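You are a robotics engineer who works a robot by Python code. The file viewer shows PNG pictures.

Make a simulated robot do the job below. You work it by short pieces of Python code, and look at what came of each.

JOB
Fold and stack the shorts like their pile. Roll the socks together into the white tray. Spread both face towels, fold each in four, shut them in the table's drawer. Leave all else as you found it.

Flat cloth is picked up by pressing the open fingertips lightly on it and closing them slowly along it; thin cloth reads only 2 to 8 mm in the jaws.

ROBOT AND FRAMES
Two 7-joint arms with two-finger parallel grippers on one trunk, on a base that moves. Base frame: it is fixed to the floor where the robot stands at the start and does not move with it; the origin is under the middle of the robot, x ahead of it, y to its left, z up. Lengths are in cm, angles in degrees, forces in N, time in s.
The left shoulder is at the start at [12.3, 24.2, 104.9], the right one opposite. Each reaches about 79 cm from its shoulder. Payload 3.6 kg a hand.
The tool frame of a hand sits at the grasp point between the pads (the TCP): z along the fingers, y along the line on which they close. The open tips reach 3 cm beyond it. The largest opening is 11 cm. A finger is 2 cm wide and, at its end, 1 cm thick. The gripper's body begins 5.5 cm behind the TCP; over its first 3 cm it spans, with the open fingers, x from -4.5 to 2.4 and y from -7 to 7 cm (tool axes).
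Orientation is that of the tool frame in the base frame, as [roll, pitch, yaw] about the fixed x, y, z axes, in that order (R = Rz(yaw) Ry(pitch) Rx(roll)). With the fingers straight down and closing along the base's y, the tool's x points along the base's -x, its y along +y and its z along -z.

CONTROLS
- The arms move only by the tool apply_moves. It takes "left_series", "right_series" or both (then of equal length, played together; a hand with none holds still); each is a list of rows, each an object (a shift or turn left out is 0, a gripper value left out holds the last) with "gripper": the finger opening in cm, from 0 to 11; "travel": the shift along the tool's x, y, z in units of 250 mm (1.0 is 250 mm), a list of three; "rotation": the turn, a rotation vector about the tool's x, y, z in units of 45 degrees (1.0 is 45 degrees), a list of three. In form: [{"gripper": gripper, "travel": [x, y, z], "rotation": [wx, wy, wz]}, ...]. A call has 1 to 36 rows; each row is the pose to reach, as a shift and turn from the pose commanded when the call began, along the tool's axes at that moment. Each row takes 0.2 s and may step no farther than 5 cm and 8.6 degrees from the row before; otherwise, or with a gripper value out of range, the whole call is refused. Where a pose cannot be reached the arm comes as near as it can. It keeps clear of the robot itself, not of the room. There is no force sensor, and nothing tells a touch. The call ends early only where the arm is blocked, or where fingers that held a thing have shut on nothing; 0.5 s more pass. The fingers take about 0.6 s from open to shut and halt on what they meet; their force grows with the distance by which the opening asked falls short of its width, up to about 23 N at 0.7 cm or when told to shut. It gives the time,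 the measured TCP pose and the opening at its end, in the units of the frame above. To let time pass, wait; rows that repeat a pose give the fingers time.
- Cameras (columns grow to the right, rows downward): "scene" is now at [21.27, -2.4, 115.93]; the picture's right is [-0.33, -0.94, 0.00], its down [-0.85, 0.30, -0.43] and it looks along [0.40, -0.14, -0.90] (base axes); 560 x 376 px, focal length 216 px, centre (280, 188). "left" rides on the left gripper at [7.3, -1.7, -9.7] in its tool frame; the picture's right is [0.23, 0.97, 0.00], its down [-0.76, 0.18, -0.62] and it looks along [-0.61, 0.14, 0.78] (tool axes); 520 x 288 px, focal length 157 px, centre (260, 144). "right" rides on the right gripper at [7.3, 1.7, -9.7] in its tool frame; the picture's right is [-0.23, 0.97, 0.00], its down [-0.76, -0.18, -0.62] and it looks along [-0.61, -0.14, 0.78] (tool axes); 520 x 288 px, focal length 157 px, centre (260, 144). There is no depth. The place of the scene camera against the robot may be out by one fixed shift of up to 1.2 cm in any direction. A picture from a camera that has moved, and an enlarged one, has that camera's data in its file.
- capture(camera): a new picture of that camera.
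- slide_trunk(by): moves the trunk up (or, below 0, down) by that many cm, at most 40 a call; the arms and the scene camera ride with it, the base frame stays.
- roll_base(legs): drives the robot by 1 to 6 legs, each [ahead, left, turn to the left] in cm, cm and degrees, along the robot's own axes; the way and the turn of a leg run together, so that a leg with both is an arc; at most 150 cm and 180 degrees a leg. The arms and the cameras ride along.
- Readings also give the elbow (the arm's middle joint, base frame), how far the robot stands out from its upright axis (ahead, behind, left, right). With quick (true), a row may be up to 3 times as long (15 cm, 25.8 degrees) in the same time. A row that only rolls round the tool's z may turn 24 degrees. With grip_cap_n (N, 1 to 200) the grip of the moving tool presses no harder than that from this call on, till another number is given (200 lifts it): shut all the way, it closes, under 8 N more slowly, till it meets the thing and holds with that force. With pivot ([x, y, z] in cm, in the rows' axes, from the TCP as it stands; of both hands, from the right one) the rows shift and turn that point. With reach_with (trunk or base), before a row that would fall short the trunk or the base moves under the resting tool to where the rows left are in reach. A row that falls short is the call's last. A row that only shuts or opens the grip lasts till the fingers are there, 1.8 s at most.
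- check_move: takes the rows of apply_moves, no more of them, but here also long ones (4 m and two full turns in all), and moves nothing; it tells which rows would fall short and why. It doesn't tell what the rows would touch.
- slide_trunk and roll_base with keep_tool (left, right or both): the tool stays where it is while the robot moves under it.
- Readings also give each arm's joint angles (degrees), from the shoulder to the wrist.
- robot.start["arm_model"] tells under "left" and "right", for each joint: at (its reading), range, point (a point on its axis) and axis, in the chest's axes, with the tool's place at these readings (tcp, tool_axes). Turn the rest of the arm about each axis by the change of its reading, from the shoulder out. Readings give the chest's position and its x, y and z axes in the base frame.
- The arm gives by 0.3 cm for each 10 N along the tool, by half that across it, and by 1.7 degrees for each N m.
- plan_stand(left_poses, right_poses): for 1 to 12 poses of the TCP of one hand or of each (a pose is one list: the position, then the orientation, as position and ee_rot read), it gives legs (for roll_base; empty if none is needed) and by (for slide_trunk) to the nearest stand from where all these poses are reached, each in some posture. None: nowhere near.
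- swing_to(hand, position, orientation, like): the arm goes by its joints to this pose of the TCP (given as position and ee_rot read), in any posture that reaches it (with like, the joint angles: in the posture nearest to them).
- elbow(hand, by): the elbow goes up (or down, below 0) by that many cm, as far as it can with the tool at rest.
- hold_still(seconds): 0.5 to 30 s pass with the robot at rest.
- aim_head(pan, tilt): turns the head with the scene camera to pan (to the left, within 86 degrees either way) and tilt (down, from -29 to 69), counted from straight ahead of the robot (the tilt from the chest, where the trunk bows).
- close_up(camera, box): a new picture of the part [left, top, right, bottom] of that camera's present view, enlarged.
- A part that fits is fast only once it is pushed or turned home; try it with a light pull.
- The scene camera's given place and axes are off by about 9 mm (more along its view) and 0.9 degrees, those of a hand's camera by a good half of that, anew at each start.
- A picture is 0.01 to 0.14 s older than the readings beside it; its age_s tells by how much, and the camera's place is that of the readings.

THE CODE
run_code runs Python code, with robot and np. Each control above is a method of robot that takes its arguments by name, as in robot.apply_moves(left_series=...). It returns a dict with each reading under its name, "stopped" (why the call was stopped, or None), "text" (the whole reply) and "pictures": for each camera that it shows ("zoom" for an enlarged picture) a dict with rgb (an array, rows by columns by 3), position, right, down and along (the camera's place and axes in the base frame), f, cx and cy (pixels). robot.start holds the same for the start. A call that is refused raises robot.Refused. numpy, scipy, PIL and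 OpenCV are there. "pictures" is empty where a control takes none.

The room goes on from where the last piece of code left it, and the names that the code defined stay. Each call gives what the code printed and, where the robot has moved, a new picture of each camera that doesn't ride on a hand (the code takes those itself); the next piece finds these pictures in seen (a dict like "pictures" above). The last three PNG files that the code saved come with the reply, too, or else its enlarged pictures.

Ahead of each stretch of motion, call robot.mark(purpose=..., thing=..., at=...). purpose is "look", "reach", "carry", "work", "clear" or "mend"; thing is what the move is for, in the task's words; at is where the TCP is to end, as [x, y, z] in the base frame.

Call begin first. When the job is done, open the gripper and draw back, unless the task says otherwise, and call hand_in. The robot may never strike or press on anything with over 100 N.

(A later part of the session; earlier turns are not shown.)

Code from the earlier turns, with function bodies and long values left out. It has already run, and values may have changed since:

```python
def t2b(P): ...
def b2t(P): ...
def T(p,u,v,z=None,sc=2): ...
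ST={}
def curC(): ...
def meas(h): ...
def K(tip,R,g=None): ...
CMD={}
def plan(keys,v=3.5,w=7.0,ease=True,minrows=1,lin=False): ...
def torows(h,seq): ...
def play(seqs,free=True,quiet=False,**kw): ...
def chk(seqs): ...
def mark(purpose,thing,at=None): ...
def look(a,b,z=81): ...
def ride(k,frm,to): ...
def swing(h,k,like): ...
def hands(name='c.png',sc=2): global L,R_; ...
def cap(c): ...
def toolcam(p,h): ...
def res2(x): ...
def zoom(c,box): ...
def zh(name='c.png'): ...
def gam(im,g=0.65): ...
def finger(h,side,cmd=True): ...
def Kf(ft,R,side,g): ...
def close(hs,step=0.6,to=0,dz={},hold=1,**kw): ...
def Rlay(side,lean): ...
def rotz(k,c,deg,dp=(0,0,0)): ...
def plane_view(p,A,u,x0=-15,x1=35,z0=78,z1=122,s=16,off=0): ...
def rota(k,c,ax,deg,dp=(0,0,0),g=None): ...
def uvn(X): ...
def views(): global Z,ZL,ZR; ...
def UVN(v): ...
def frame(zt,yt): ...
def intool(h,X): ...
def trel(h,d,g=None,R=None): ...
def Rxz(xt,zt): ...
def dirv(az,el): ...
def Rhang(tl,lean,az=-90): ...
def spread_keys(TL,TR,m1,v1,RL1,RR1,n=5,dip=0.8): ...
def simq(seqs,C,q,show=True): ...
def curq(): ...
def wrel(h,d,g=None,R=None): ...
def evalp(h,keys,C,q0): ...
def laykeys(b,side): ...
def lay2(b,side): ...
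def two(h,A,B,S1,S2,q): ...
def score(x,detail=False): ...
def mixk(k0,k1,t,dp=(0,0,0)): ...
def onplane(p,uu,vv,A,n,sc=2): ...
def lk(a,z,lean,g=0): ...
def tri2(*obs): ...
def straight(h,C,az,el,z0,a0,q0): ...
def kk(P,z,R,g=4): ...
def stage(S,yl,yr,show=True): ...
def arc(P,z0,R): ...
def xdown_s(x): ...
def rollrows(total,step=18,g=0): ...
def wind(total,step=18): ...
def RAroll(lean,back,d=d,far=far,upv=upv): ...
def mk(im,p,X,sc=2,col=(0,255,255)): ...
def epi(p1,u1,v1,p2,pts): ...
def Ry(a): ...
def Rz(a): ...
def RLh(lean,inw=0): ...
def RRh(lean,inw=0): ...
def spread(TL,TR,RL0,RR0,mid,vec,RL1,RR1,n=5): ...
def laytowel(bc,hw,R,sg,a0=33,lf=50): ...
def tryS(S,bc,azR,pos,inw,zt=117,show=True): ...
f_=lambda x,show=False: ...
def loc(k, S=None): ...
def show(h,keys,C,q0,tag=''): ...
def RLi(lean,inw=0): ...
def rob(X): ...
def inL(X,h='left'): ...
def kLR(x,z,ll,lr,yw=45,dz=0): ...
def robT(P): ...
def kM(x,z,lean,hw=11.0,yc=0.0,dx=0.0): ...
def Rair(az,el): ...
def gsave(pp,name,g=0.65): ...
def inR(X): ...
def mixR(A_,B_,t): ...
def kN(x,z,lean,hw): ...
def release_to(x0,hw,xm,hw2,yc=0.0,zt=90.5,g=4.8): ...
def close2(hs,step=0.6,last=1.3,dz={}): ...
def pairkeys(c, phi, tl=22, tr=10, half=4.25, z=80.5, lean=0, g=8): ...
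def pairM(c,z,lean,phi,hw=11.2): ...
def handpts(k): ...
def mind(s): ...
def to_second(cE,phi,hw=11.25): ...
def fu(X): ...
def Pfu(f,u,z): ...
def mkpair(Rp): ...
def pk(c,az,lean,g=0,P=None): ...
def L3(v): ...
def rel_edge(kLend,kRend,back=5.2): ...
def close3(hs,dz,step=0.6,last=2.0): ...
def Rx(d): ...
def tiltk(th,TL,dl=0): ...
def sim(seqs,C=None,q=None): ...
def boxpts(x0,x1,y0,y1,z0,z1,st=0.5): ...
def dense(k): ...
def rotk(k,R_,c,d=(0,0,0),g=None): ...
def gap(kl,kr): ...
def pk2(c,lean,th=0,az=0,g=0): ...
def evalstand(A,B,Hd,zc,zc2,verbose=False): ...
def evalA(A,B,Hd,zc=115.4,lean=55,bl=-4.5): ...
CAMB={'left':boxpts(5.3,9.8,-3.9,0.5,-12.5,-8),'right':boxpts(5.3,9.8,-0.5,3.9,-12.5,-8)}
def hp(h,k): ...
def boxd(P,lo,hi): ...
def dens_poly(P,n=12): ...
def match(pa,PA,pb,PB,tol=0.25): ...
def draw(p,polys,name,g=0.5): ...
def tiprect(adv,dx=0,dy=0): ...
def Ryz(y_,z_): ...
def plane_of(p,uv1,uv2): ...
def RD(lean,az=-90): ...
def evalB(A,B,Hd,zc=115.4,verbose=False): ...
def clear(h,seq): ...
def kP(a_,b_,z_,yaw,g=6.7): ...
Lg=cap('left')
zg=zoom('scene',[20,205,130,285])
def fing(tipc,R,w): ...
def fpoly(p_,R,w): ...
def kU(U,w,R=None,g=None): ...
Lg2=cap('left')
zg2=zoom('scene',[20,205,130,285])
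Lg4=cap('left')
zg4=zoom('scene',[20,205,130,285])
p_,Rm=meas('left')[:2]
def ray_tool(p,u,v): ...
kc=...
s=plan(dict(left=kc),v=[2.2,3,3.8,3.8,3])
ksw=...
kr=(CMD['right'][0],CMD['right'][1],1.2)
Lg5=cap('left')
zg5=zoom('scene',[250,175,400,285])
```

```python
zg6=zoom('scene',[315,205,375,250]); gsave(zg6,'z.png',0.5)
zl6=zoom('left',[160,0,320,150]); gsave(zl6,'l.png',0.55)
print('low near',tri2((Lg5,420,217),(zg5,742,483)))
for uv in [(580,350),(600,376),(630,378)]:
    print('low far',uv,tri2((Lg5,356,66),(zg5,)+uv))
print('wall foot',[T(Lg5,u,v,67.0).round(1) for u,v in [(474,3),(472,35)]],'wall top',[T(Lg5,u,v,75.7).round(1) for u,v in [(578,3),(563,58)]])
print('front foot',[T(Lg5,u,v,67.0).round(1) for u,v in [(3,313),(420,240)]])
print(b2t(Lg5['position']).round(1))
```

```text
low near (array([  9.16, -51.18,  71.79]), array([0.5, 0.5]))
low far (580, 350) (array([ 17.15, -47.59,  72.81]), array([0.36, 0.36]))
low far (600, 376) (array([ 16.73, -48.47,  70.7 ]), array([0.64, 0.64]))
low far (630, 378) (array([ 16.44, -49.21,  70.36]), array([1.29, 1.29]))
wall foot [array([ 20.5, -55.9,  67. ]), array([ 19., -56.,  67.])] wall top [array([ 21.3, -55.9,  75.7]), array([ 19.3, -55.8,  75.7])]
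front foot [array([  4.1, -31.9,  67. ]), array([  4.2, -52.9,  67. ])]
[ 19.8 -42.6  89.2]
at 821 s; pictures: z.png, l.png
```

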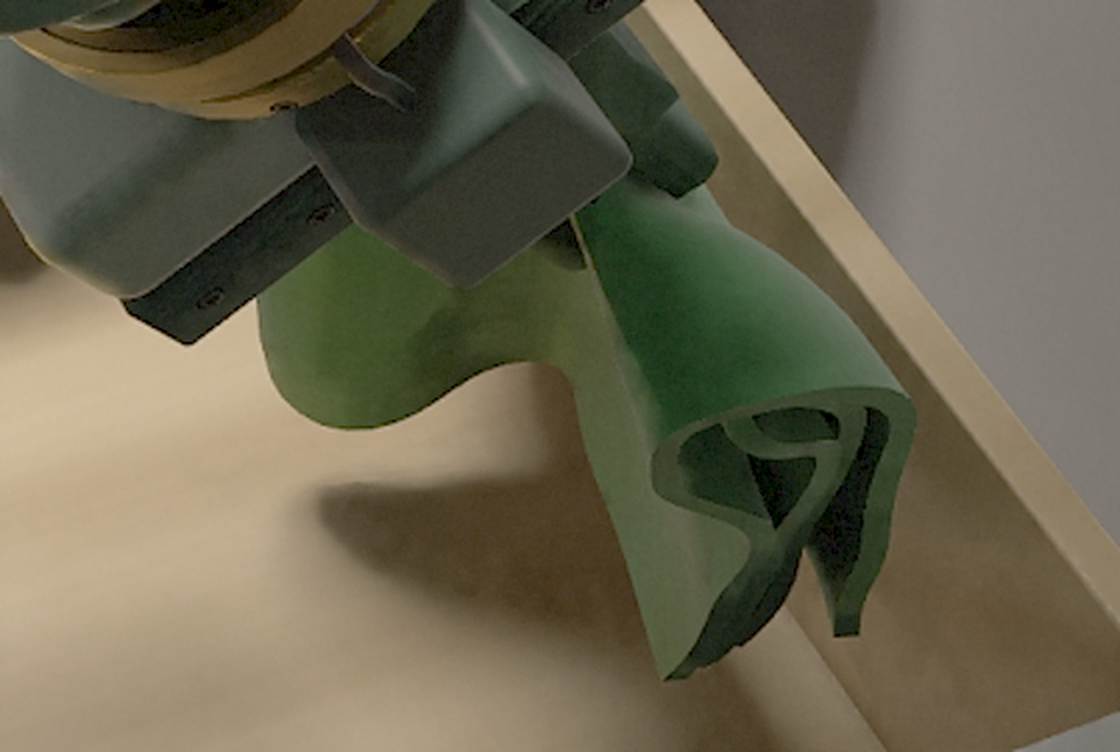

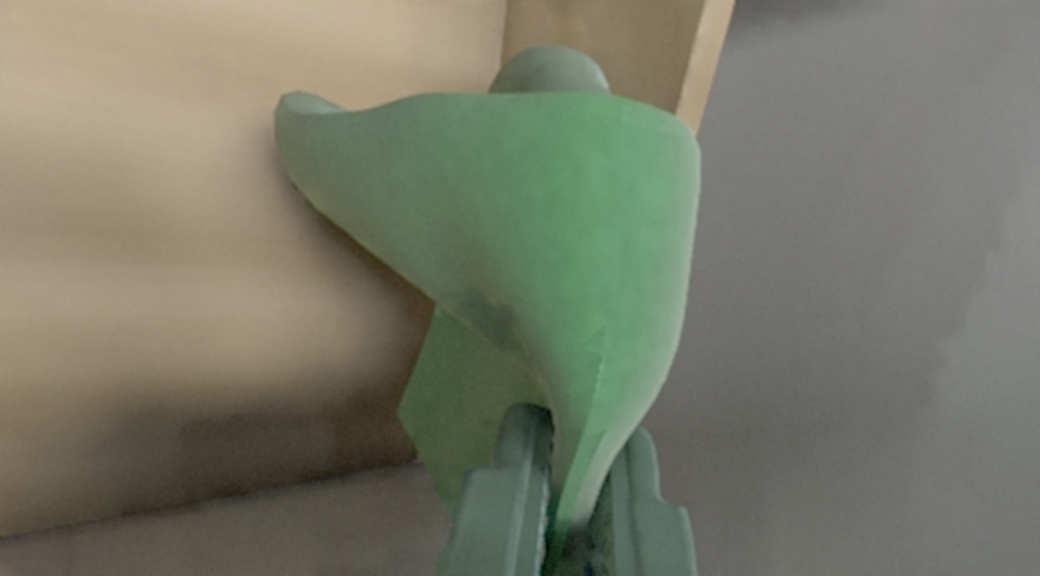

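```python
def shifted(p,d):
    q=dict(p); q['position']=np.array(p['position'])+(t2b(np.array(d,float))-t2b(np.zeros(3))); return q
# offset of scene view against the hand, from the upper fingertip
p_,Rm=meas('left')[:2]
draw(zg6,fpoly(p_,Rm,0.99),'z.png',0.5)
zs=shifted(zg6,(-0.3,1.3,0))
for uvl in [(276,125),(280,100),(290,180),(300,93)]:
    for uvs in [(260,310),(280,390),(350,430)]:
        print(uvl,uvs,tri2((zl6,)+uvl,(zs,)+uvs))
print('low near',tri2((zl6,398,412),(zs,668,680)))
print('shadow tip',T(zs,320,500,67.0).round(1))
for ln in (42,50):
    ks=[K((13.2,-53,77.2),RD(ln),0),K((13.2,-47,76),RD(ln),0),K((13.2,-42,73),RD(48),0),K((13.2,-38.5,69.5),RD(49),0)]
    q=show('left',ks,curC(),np.array(ST['left_joint angles'],float)); print(clear('left',ks))
```

```text
(276, 125) (260, 310) (array([ 17.44, -46.77,  73.43]), array([0.16, 0.16]))
(276, 125) (280, 390) (array([ 17.07, -47.45,  70.95]), array([0.19, 0.19]))
(276, 125) (350, 430) (array([ 16.67, -48.44,  69.39]), array([0.34, 0.34]))
(280, 100) (260, 310) (array([ 17.79, -47.07,  72.79]), array([0.16, 0.16]))
(280, 100) (280, 390) (array([ 17.47, -47.81,  70.18]), array([0.19, 0.19]))
(280, 100) (350, 430) (array([ 17.11, -48.85,  68.53]), array([0.35, 0.35]))
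(290, 180) (260, 310) (array([ 16.77, -46.41,  74.61]), array([0.34, 0.34]))
(290, 180) (280, 390) (array([ 16.31, -47.02,  72.38]), array([0.4, 0.4]))
(290, 180) (350, 430) (array([ 15.85, -47.97,  70.92]), array([0.1, 0.1]))
(300, 93) (260, 310) (array([ 17.98, -47.41,  72.47]), array([0.33, 0.33]))
(300, 93) (280, 390) (array([ 17.68, -48.21,  69.79]), array([0.39, 0.39]))
(300, 93) (350, 430) (array([ 17.35, -49.32,  68.  ]), array([0.14, 0.14]))
low near (array([  9.19, -50.73,  71.15]), array([0., 0.]))
shadow tip [ 16.6 -48.6  67. ]
    left 0 err0.0 marg12 elb [  3. -11.  96.] b[-11,-10] [ 58. -11. -59.  54.  65. -59. -97.]
    left 1 err0.0 marg18 elb [ 4. -5. 93.] b[-8,-5] [ 52.   1. -59.  71.  65. -63. -92.]
    left 2 err0.0 marg29 elb [ 3.  1. 90.] b[-2,1] [  44.   10.  -58.   79.   66.  -53. -102.]
    left 3 err0.0 marg36 elb [ 2.  4. 89.] b[3,4] [  40.   15.  -57.   78.   69.  -47. -111.]
{'table': np.float64(2.5), 'pile': np.float64(5.0), 'front': np.float64(4.2), 'wallL': np.float64(6.0), 'wallR': np.float64(2.8), 'floor': np.float64(0.9)}
    left 0 err0.0 marg15 elb [ 3. -9. 94.] b[-9,-9] [  54.   -8.  -57.   58.   66.  -50. -105.]
    left 1 err0.0 marg21 elb [ 3. -3. 91.] b[-6,-3] [  48.    3.  -57.   73.   66.  -53. -101.]
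    left 2 err0.0 marg30 elb [ 3.  1. 90.] b[-1,1] [  44.   10.  -57.   79.   66.  -53. -102.]
    left 3 err0.0 marg36 elb [ 1.  4. 89.] b[3,4] [  40.   15.  -57.   78.   69.  -47. -111.]
{'table': np.float64(2.5), 'pile': np.float64(5.0), 'front': np.float64(4.2), 'wallL': np.float64(6.0), 'wallR': np.float64(3.0), 'floor': np.float64(0.9)}
at 821 s; pictures: z.png
```

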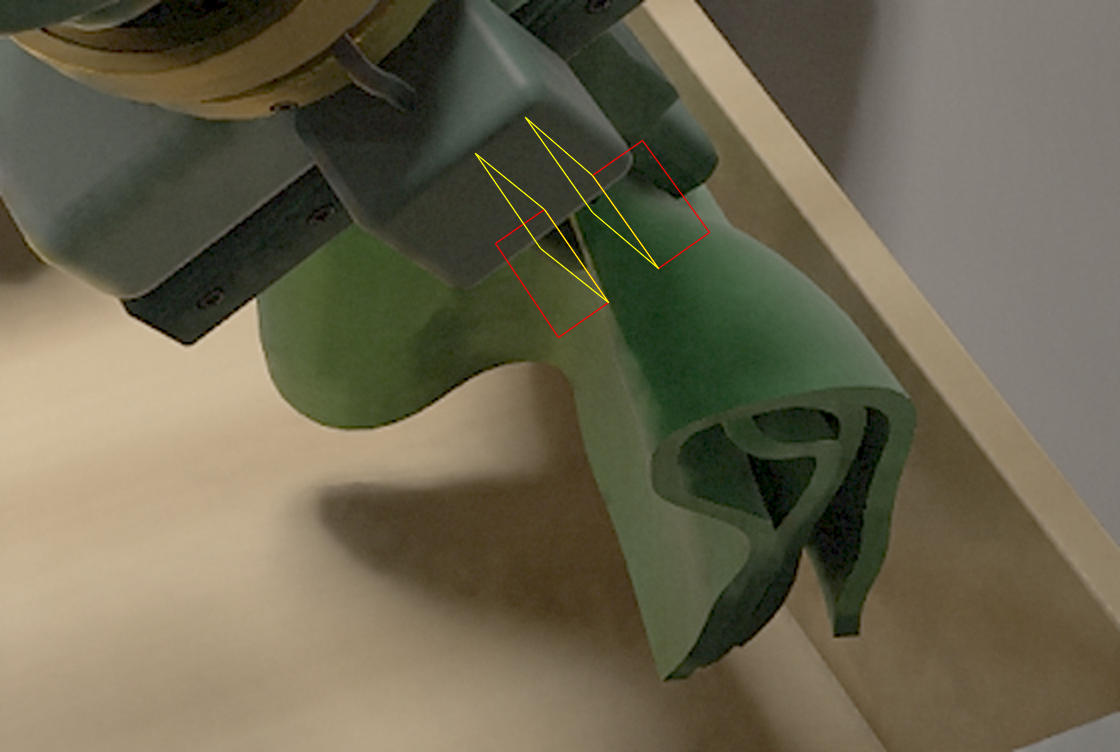

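```python
ks=[K((13.2,-52.3,79.3),RD(40),0),K((13.2,-52.2,77.4),RD(42),0),K((13.2,-50.3,76.5),RD(43),0),K((13.2,-47.0,75.9),RD(44),0)]
s=plan(dict(left=ks),v=[1.6,1.6,2.0,2.2]); print(len(s['left'])); sim(s); print(clear('left',s['left']))
play(s,free=False)
Lg7=cap('left'); zg7=zoom('scene',[295,195,385,260])
gsave(Lg7,'l.png',0.6); gsave(zg7,'z.png',0.55)
```

```text
7
   left max elbow b -4 min -11, minz 92 maxerr 0.0 minmarg 14
{'table': np.float64(2.7), 'pile': np.float64(5.0), 'front': np.float64(4.2), 'wallL': np.float64(16.1), 'wallR': np.float64(3.6), 'floor': np.float64(7.4)}
rows 7 t 823.1
  left tip [ 13.11 -47.02  75.84] d [-0.09 -0.02 -0.06] dR0.2 w 0.99 elb [ 4. -4. 92.] q [51, 2, -59, 72, 65, -60, -94]
at 823 s; pictures: scene, l.png, z.png
```

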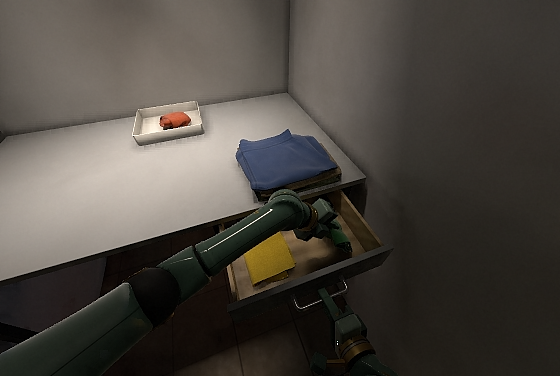

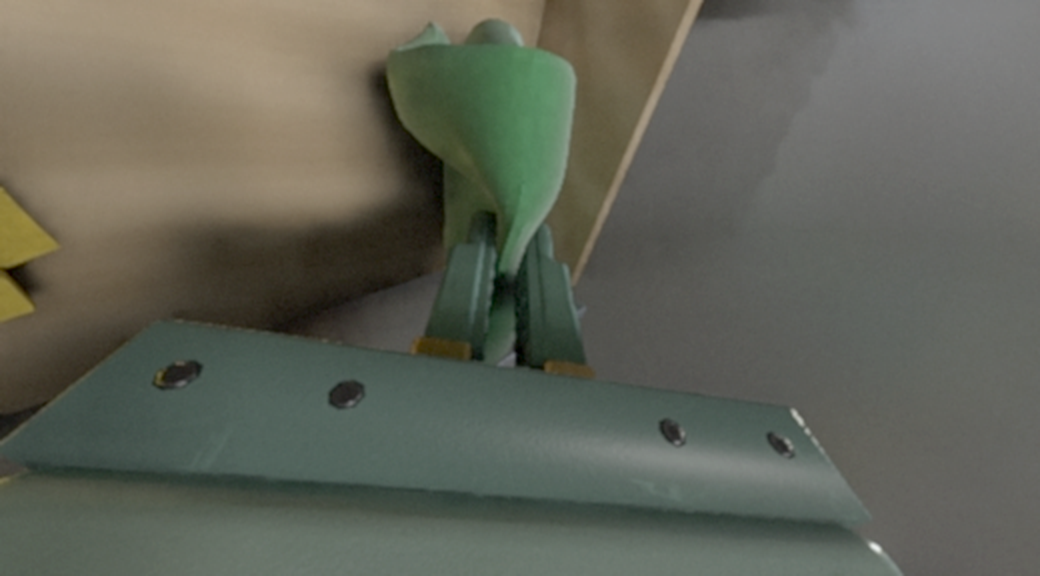

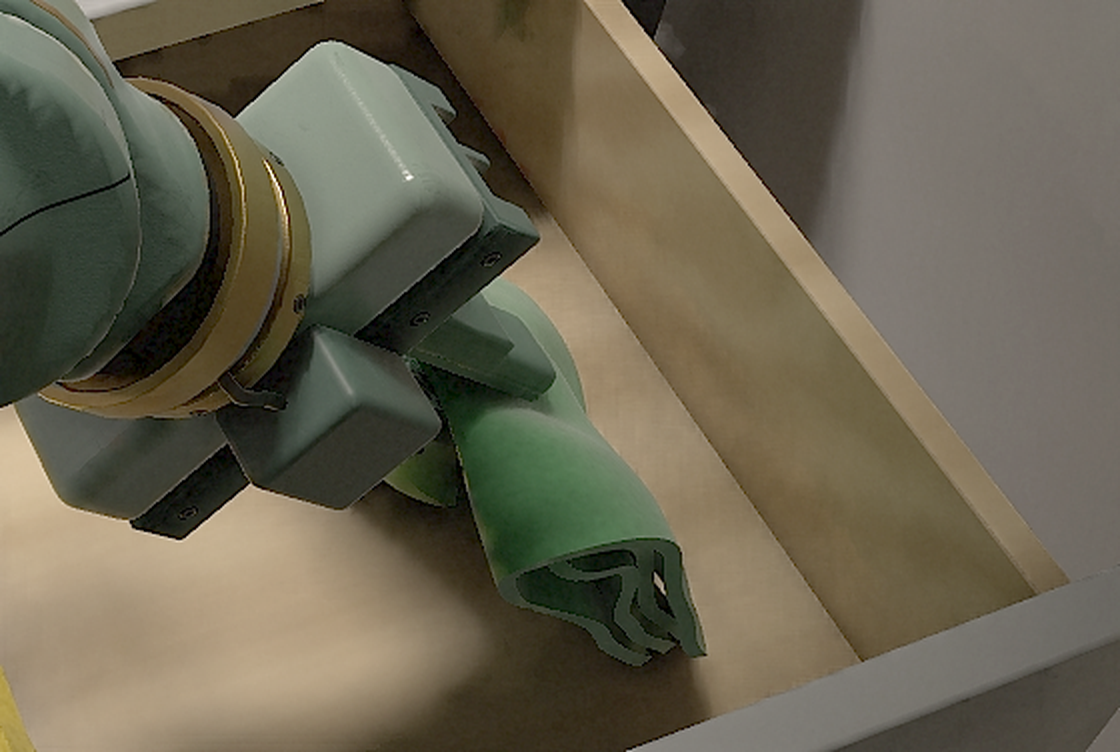

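```python
zl7=zoom('left',[160,0,320,150]); gsave(zl7,'l.png',0.5)
zs7=shifted(zg7,(-0.3,1.3,0))
print('far corner',T(Lg7,432,24,67.3).round(1),'lobe',T(Lg7,388,70,67.8).round(1),T(Lg7,388,70,69).round(1),'top far',T(Lg7,495,20,67.6).round(1))
print('near',[T(zs7,u,v,67.3).round(1) for u,v in [(640,665),(665,652),(702,657)]],'lobe',T(zs7,440,506,67.3).round(1))
print('yellow corners',T(Lg7,60,246,68.3).round(1),T(Lg7,35,310,68.8).round(1))
zg8=zoom('scene',[320,228,362,258]); gsave(zg8,'z.png',0.5)
```

```text
far corner [ 19.2 -48.4  67.3] lobe [ 17.3 -46.   67.8] [ 17.5 -45.4  69. ] top far [ 20.  -51.8  67.6]
near [array([  9.2, -50.1,  67.3]), array([  9.3, -51. ,  67.3]), array([  8.8, -51.8,  67.3])] lobe [ 15.3 -47.4  67.3]
yellow corners [ 11.4 -34.7  68.3] [  9.6 -33.5  68.8]
at 823 s; pictures: l.png, z.png
```

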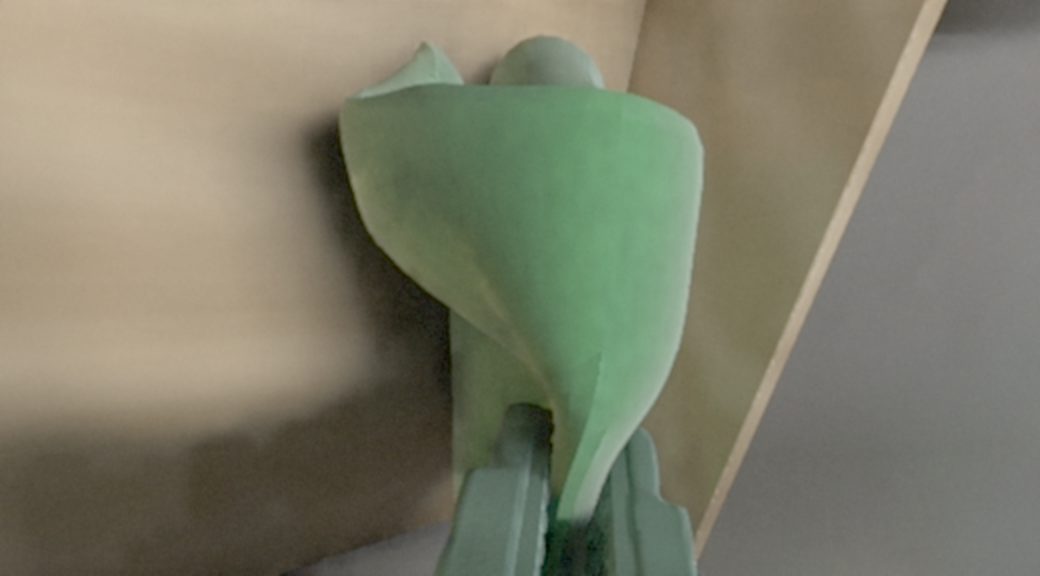

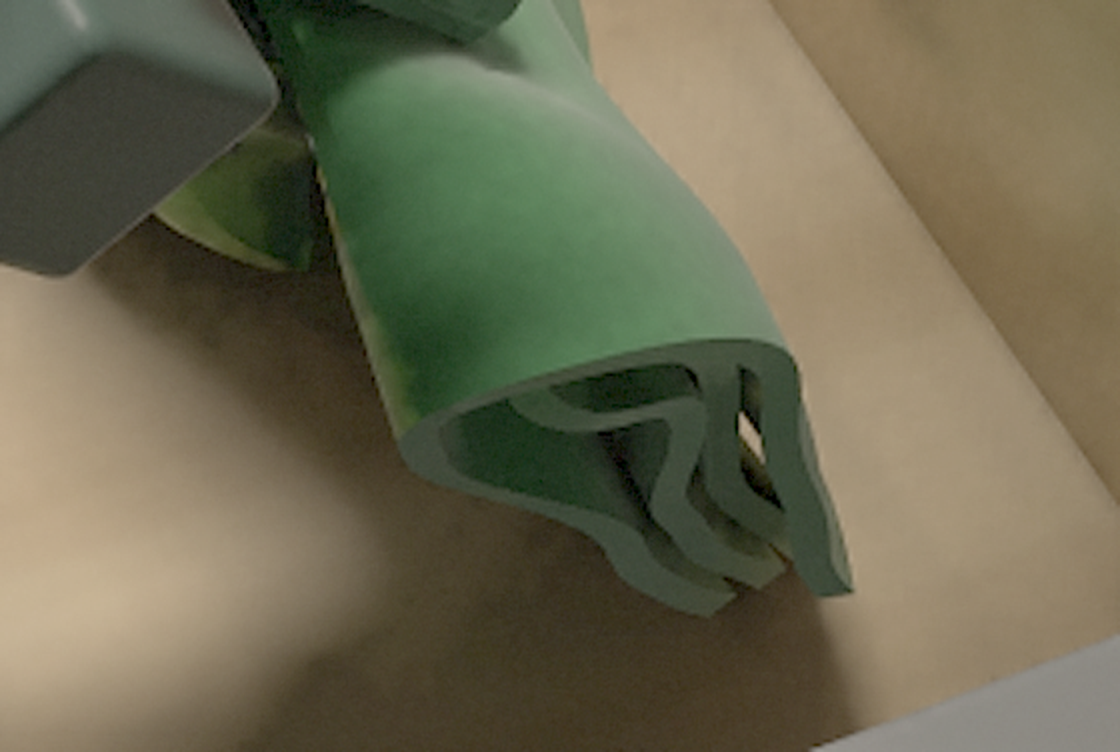

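```python
ks=[K((13.2,-44.0,73.3),RD(46),0),K((13.2,-41.0,70.6),RD(48.5),0),K((13.2,-38.3,69.3),RD(50),0)]
mark('carry','green face towel',ks[-1][0])
s=plan(dict(left=ks),v=2.4); print(len(s['left'])); sim(s); print(clear('left',s['left']))
play(s,free=False)
Lg9=cap('left'); zg9=zoom('scene',[270,205,375,280])
gsave(Lg9,'l.png',0.6); gsave(zg9,'z.png',0.55)
```

```text
7
   left max elbow b 4 min -4, minz 89 maxerr 0.0 minmarg 26
{'table': np.float64(2.5), 'pile': np.float64(5.0), 'front': np.float64(4.2), 'wallL': np.float64(5.7), 'wallR': np.float64(8.0), 'floor': np.float64(0.7)}
rows 7 t 824.9
  left tip [ 13.13 -38.3   69.3 ] d [-0.07 -0.    0.  ] dR0.1 w 0.99 elb [ 1.  4. 89.] q [39, 15, -56, 79, 70, -46, -113]
at 825 s; pictures: scene, l.png, z.png
```

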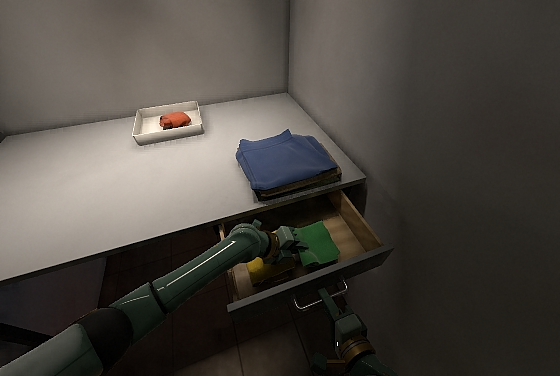

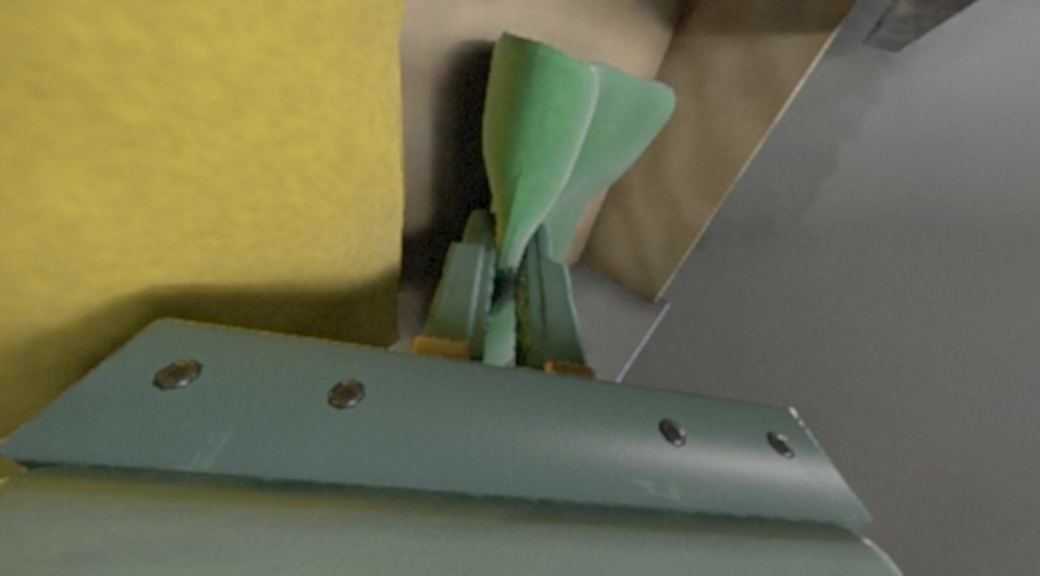

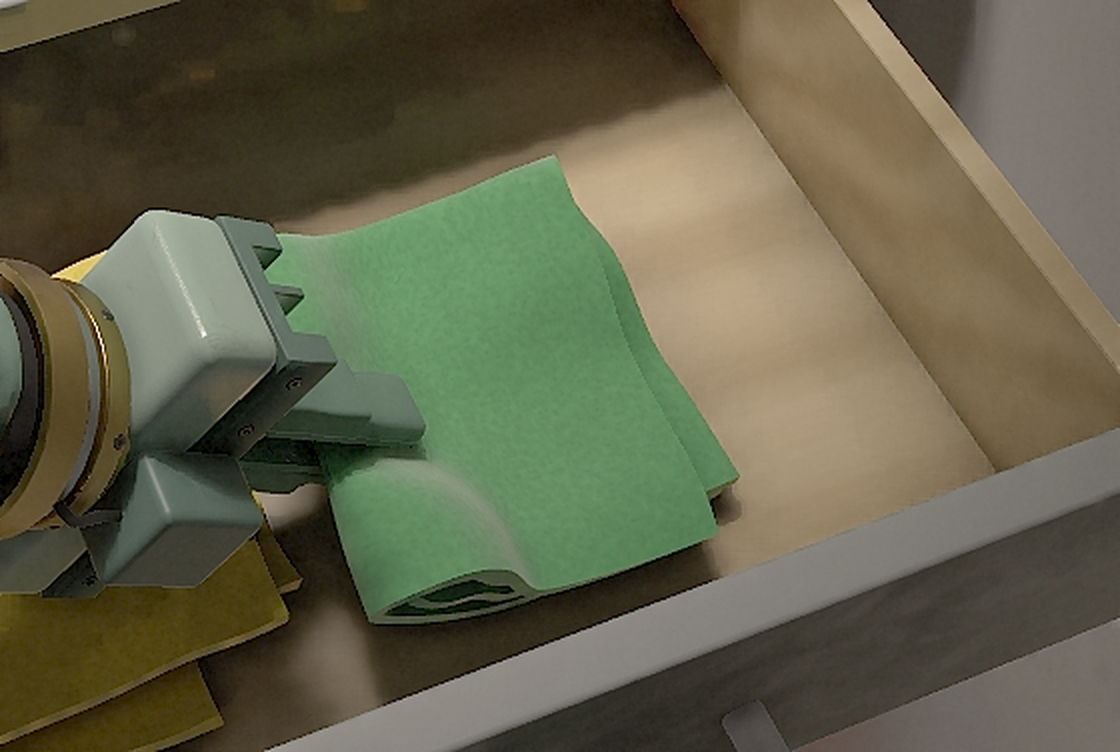

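```python
zs9=shifted(zg9,(-0.3,1.3,0))
print('far corner',tri2((Lg9,670,88),(zs9,554,157)))
print('near top',T(zs9,716,538,68.3).round(1),'second',T(zs9,738,478,68.3).round(1),'fold near',T(zs9,372,622,69).round(1))
zl9=zoom('left',[220,0,360,145]); gsave(zl9,'l.png',0.5)
zg10=zoom('scene',[298,240,346,272]); gsave(zg10,'z.png',0.45)
Rr=cap('right'); gsave(Rr,'r.png',0.6)
```

```text
far corner (array([ 19.83, -46.48,  70.96]), array([0.53, 0.53]))
near top [  8.  -46.1  68.3] second [  9.5 -47.7  68.3] fold near [  8.8 -35.2  69. ]
at 825 s; pictures: l.png, z.png, r.png
```

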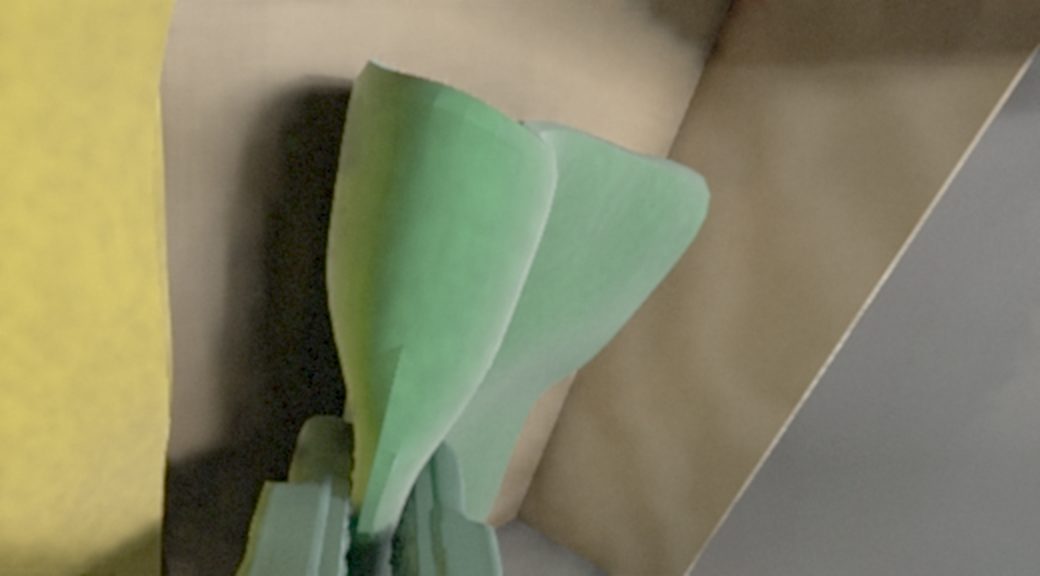

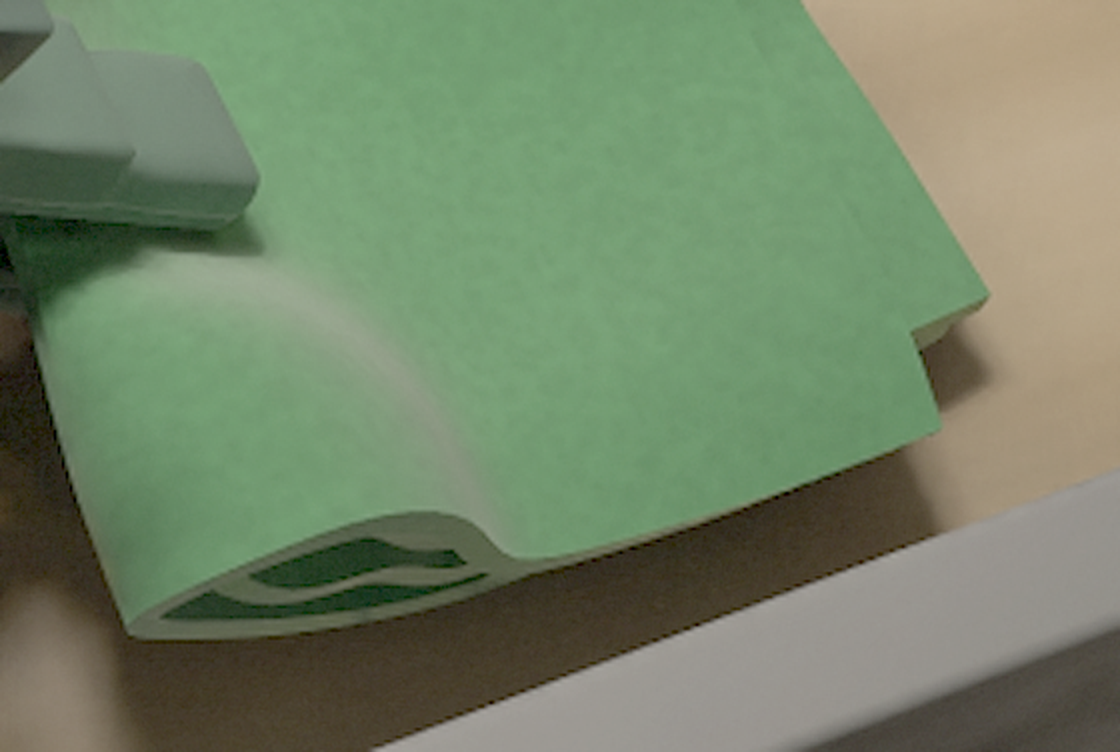

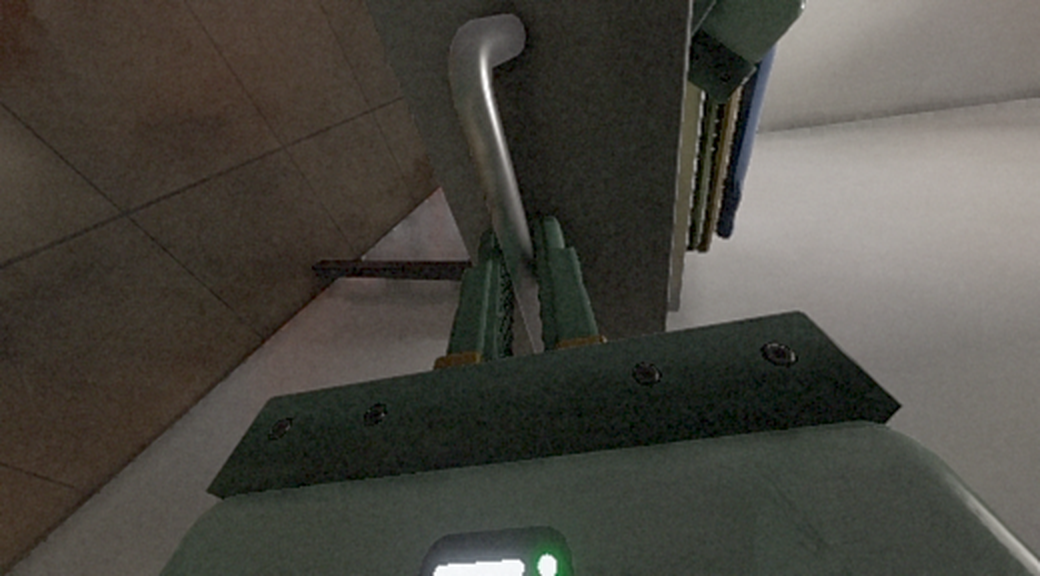

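```python
R5=RD(50); t0=np.array((13.2,-38.3,69.3)); t1=t0+R5[:,1]*1.3
ks=[K(t1,R5,3.6),K(t1+(0,4,2.1),R5,3.6),K(t1+(0,6.5,7),RD(44),3.8),K((13.2,-31,85),RD(32),4.5)]
s=plan(dict(left=ks),v=[0.6,1.6,2.6,3.2]); print(len(s['left'])); sim(s); print(clear('left',s['left'])); chk(s)
mark('clear','green face towel',ks[-1][0])
play(s)
Lg10=cap('left'); zg10=zoom('scene',[235,205,375,295])
gsave(Lg10,'l.png',0.6); gsave(zg10,'z.png',0.55)
```

```text
12
   left max elbow b 10 min 4, minz 89 maxerr 0.0 minmarg 34
{'table': np.float64(2.5), 'pile': np.float64(5.0), 'front': np.float64(4.2), 'wallL': np.float64(2.8), 'wallR': np.float64(14.6), 'floor': np.float64(0.7)}
every row is in reach
rows 12 t 827.7
  left tip [ 13.16 -30.91  85.  ] d [-0.03  0.1  -0.  ] dR0.2 w 4.45 elb [ 9.  9. 97.] q [57, 28, -59, 110, 84, -90, -67]
at 828 s; pictures: scene, l.png, z.png
```

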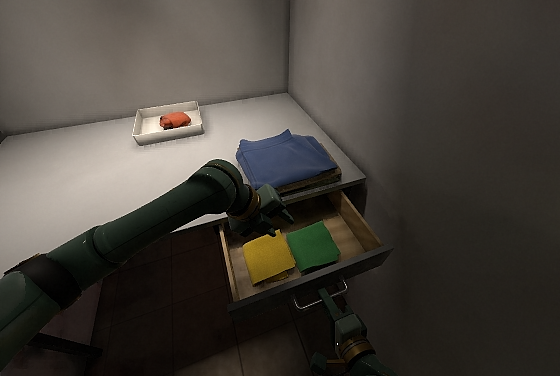

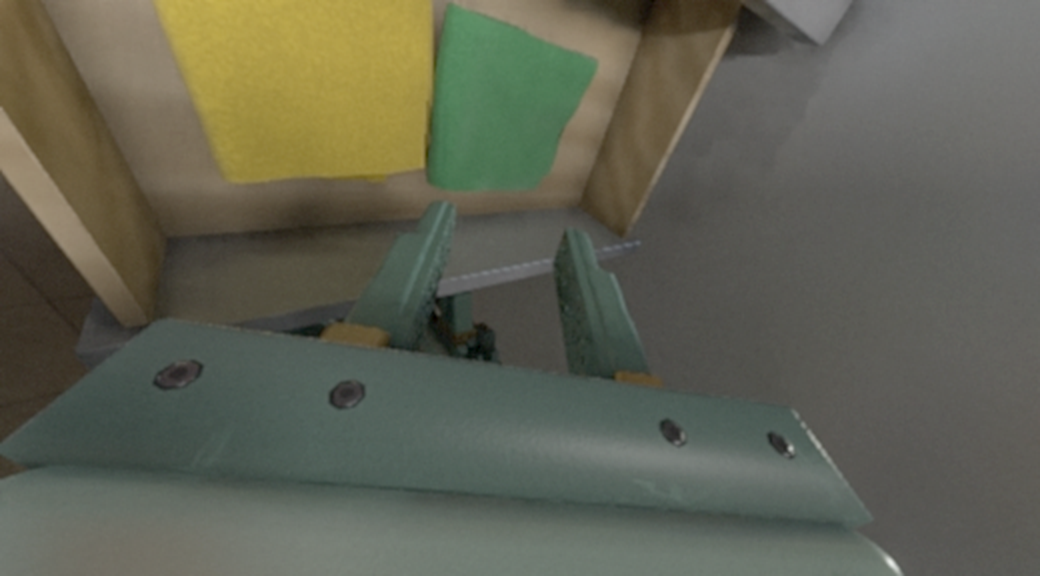

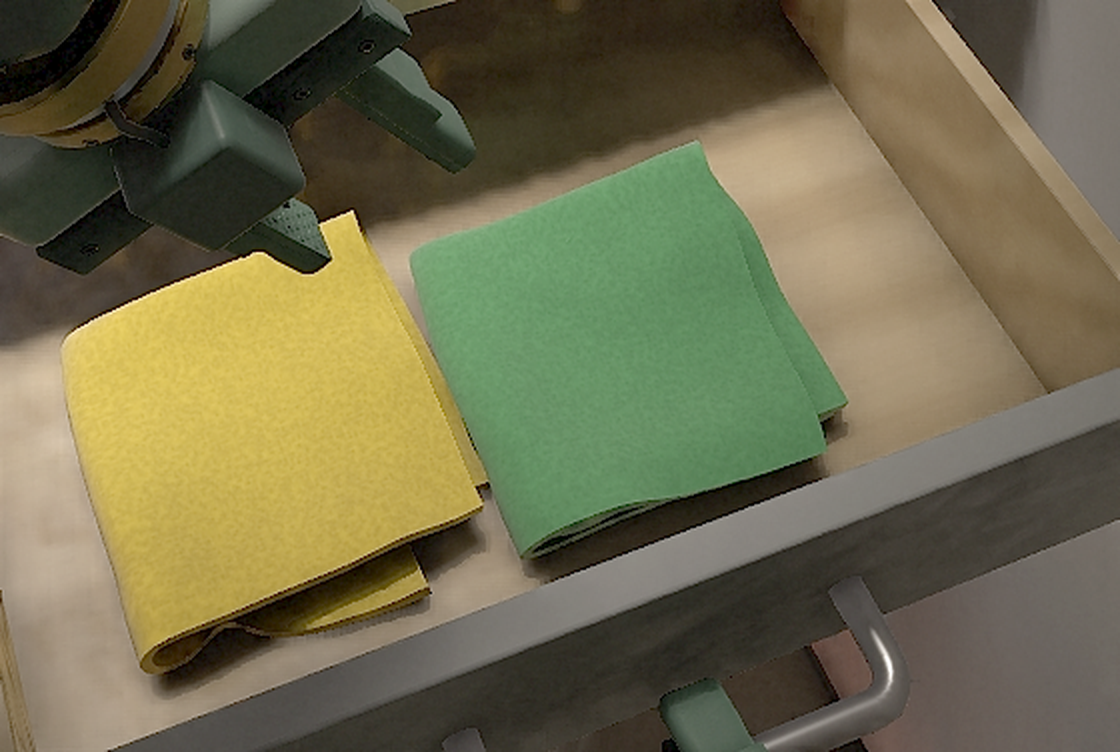

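```python
zs10=shifted(zg10,(-0.3,1.3,0))
print('far hem',tri2((Lg10,597,62),(zs10,699,142)))
print('far fold',tri2((Lg10,450,6),(zs10,415,250)))
print('near fold',tri2((Lg10,434,186),(zs10,526,556)))
print('near hem',tri2((Lg10,534,190),(zs10,824,454)))
print('Y near fold',tri2((Lg10,226,181),(zs10,148,668)),'Y near hem',tri2((Lg10,425,170),(zs10,482,510)))
zz1=zoom('scene',[296,245,346,280]); gsave(zz1,'z.png',0.4)
zz2=zoom('left',[205,0,315,105]); gsave(zz2,'l.png',0.55)
zz3=zoom('scene',[305,215,345,262]); gsave(zz3,'z3.png',0.5)
```

```text
far hem (array([ 19.65, -46.22,  71.63]), array([0.36, 0.36]))
far fold (array([ 20.15, -34.15,  69.79]), array([0.15, 0.15]))
near fold (array([  7.86, -33.97,  68.62]), array([0.17, 0.17]))
near hem (array([  7.38, -45.46,  68.84]), array([0.2, 0.2]))
Y near fold (array([  8.52, -20.27,  68.84]), array([0.15, 0.15])) Y near hem (array([  9.61, -32.89,  69.42]), array([0.09, 0.09]))
at 828 s; pictures: z.png, l.png, z3.png
```

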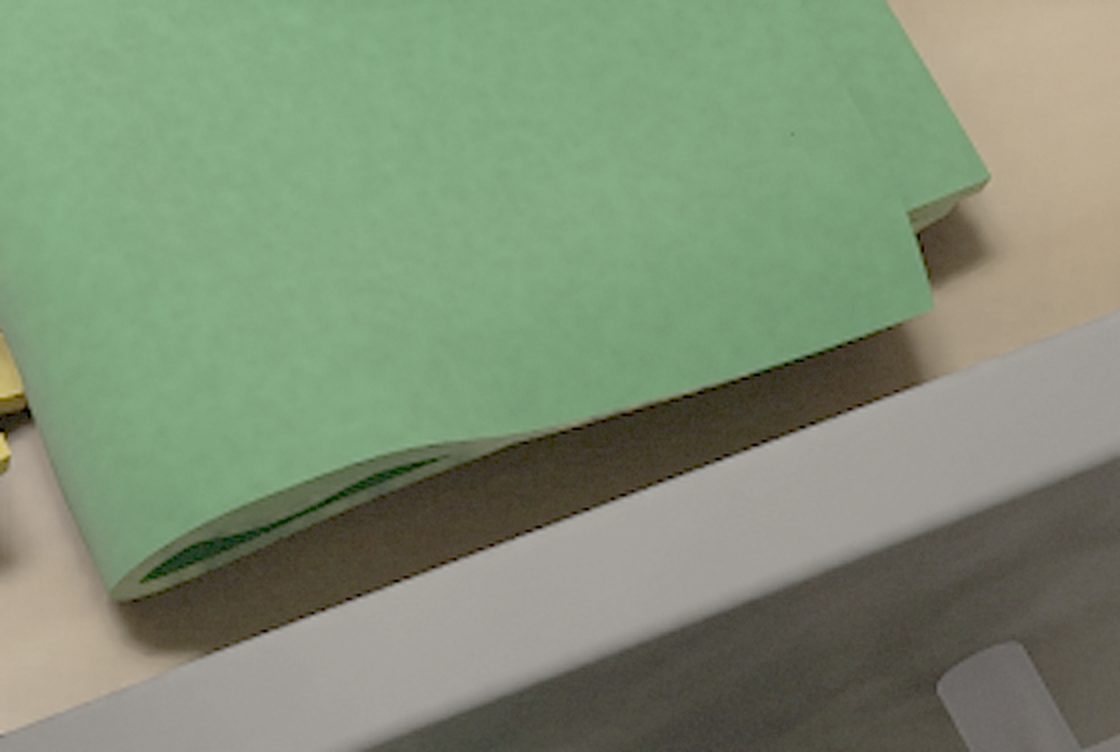

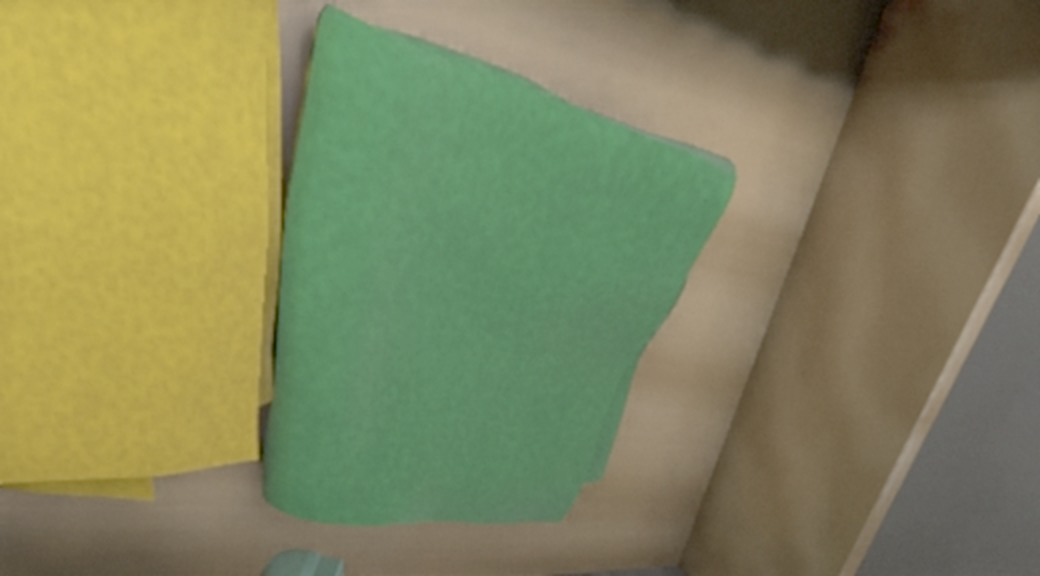

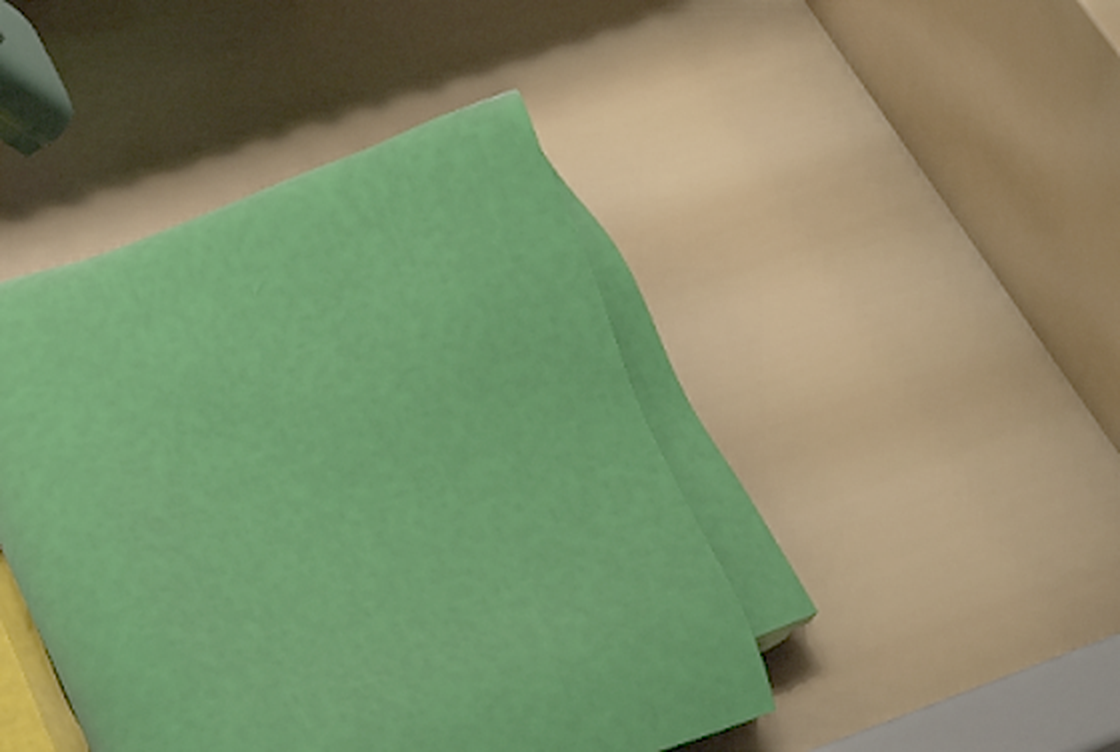

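```python
print('drawer hand-hand',tri2((zl9,706,190),(zz2,733,172)))
print('drawer hand-hand hem mid',tri2((zl9,545,392),(zz2,640,355)))
zs3=shifted(zz3,(-0.3,1.3,0))
print('drawer hand-scene',tri2((zz2,730,163),(zs3,518,91)),tri2((zl9,695,170),(zs3,518,91)))
for d in [(0,0,0),(-1.0,0.3,0),(-0.6,0.3,-0.5)]:
    print('table',d,tri2((Lg2,702,70),(shifted(zg2,d),408,156)),tri2((Lg4,666,74),(shifted(zg4,d),373,226)))
print('table far R',tri2((Lg,574,192),(shifted(zg,(-1,0.3,0)),921,110)))
print(RLh(0,25))
```

```text
drawer hand-hand (array([ 19.3 , -46.57,  70.92]), array([0.13, 0.13]))
drawer hand-hand hem mid (array([ 13.45, -46.61,  69.04]), array([0.24, 0.24]))
drawer hand-scene (array([ 19.81, -46.33,  71.39]), array([0.37, 0.37])) (array([ 19.89, -46.71,  70.76]), array([0.53, 0.53]))
table (0, 0, 0) (array([37.29, 22.93, 82.51]), array([0.09, 0.09])) (array([35.06, 23.23, 82.37]), array([0.06, 0.06]))
table (-1.0, 0.3, 0) (array([36.07, 23.05, 82.77]), array([0.03, 0.03])) (array([33.88, 23.38, 82.59]), array([0.01, 0.01]))
table (-0.6, 0.3, -0.5) (array([36.29, 22.94, 82.59]), array([0.12, 0.12])) (array([34.1 , 23.26, 82.42]), array([0.13, 0.13]))
table far R (array([34.6 , 10.77, 81.26]), array([0.07, 0.07]))
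[[ 0.    1.    0.  ]
 [ 0.91 -0.   -0.42]
 [-0.42  0.   -0.91]]
at 828 s; pictures: none, as the robot has not moved
```

```python
def kPin(P,w,dz,inw=24):
    # P: centre of near fingertip end; far fingertip dz higher
    ln=np.degrees(np.arcsin(dz/(w+1.0))); R=RLh(ln,inw)
    return K(np.array(P,float)+R[:,1]*(w/2+0.5),R,w)
P=np.array((11.8,-43.8,68.45))
kapp=[K((13.3,-38.5,79.5),mixR(RD(32),RLh(8,24),0.65),3.0),kPin(P+(0,0.5,3.5),2.0,0.45),kPin(P,2.0,0.45)]
kstroke=[kPin(P,w,dz) for w,dz in [(3.0,0.5),(4.2,0.55),(5.4,0.6),(6.6,0.7),(7.8,0.8),(8.6,0.85)]]
kup=[kPin(P+(0,0.3,4),8.6,0.85),K((14.5,-36,82),RLh(8,20),8.0)]
s=plan(dict(left=kapp+kstroke+kup),v=2.5); sim(s); chk(s); print(clear('left',s['left']))
q=show('left',kapp+kstroke[-1:]+kup,curC(),np.array(ST['left_joint angles'],float))
print(min(float(gap((k[0],k[1],k[2]),kr)) for k in s['left']))
```

```text
left max elbow b 8 min -9, minz 92 maxerr 0.0 minmarg 16
every row is in reach
{'table': np.float64(2.5), 'pile': np.float64(5.1), 'front': np.float64(0.5), 'wallL': np.float64(11.4), 'wallR': np.float64(11.1), 'floor': np.float64(0.8)}
    left 0 err0.0 marg33 elb [ 6. -0. 93.] b[-0,7] [ 53.  10. -60.  93.  66. -92. -11.]
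    left 1 err0.0 marg20 elb [ 2. -7. 92.] b[-7,-2] [ 49.  -3. -59.  71.  53. -83.   9.]
    left 2 err0.0 marg18 elb [ 1. -8. 92.] b[-8,-8] [ 49.  -5. -60.  63.  49. -74.   4.]
    left 3 err0.0 marg16 elb [ 3. -9. 94.] b[-9,-9] [ 54.  -7. -57.  52.  57. -72.  -5.]
    left 4 err0.0 marg17 elb [ 4. -8. 94.] b[-8,-8] [ 54.  -5. -56.  62.  60. -81.   2.]
    left 5 err0.0 marg23 elb [ 6. -2. 93.] b[-5,-2] [  53.    7.  -53.   95.   73. -112.   26.]
4.985845327119986
at 828 s; pictures: scene
```

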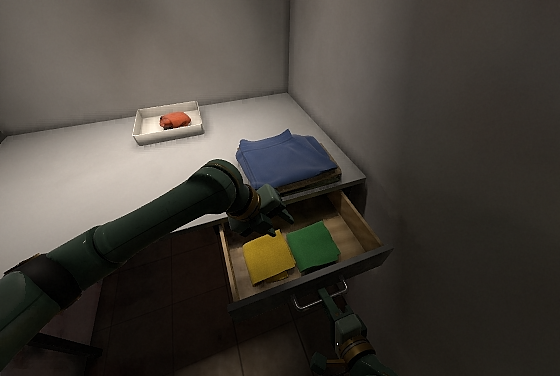

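```python
P=np.array((12.2,-43.8,68.5))
kapp=[K((13.6,-38.5,79.5),mixR(RD(32),RLh(6,24),0.65),3.0),kPin(P+(0,0.5,3.5),2.0,0.3),kPin(P,2.0,0.3)]
s=plan(dict(left=kapp),v=[3,3,1.4]); print(clear('left',s['left']))
mark('work','green face towel',kapp[-1][0])
ws=[(2.0,0.3),(2.9,0.42),(3.9,0.52),(4.9,0.6),(5.9,0.68),(6.9,0.75),(7.9,0.8),(8.5,0.85)]
st=[]
for i in range(1,len(ws)):
    k=kPin(P,*ws[i]); st.append((k[0],k[1],ws[i-1][0]))
k=kPin(P,*ws[-1]); st.append((k[0],k[1],ws[-1][0]))
s['left']=s['left']+st
sim(s)
play(s,free=False)
La=cap('left'); za=zoom('scene',[270,205,375,280])
gsave(La,'l.png',0.6); gsave(za,'z.png',0.55)
```

```text
{'table': np.float64(5.4), 'pile': np.float64(7.4), 'front': np.float64(1.3), 'wallL': np.float64(11.4), 'wallR': np.float64(11.1), 'floor': np.float64(0.9)}
   left max elbow b 8 min -9, minz 93 maxerr 0.0 minmarg 16
rows 25 t 832.9
  left tip [ 16.89 -43.83  68.91] d [-0.04 -0.04 -0.01] dR0.2 w 8.5 elb [ 3. -9. 94.] q [54, -7, -58, 52, 58, -71, -5]
at 833 s; pictures: scene, l.png, z.png
```

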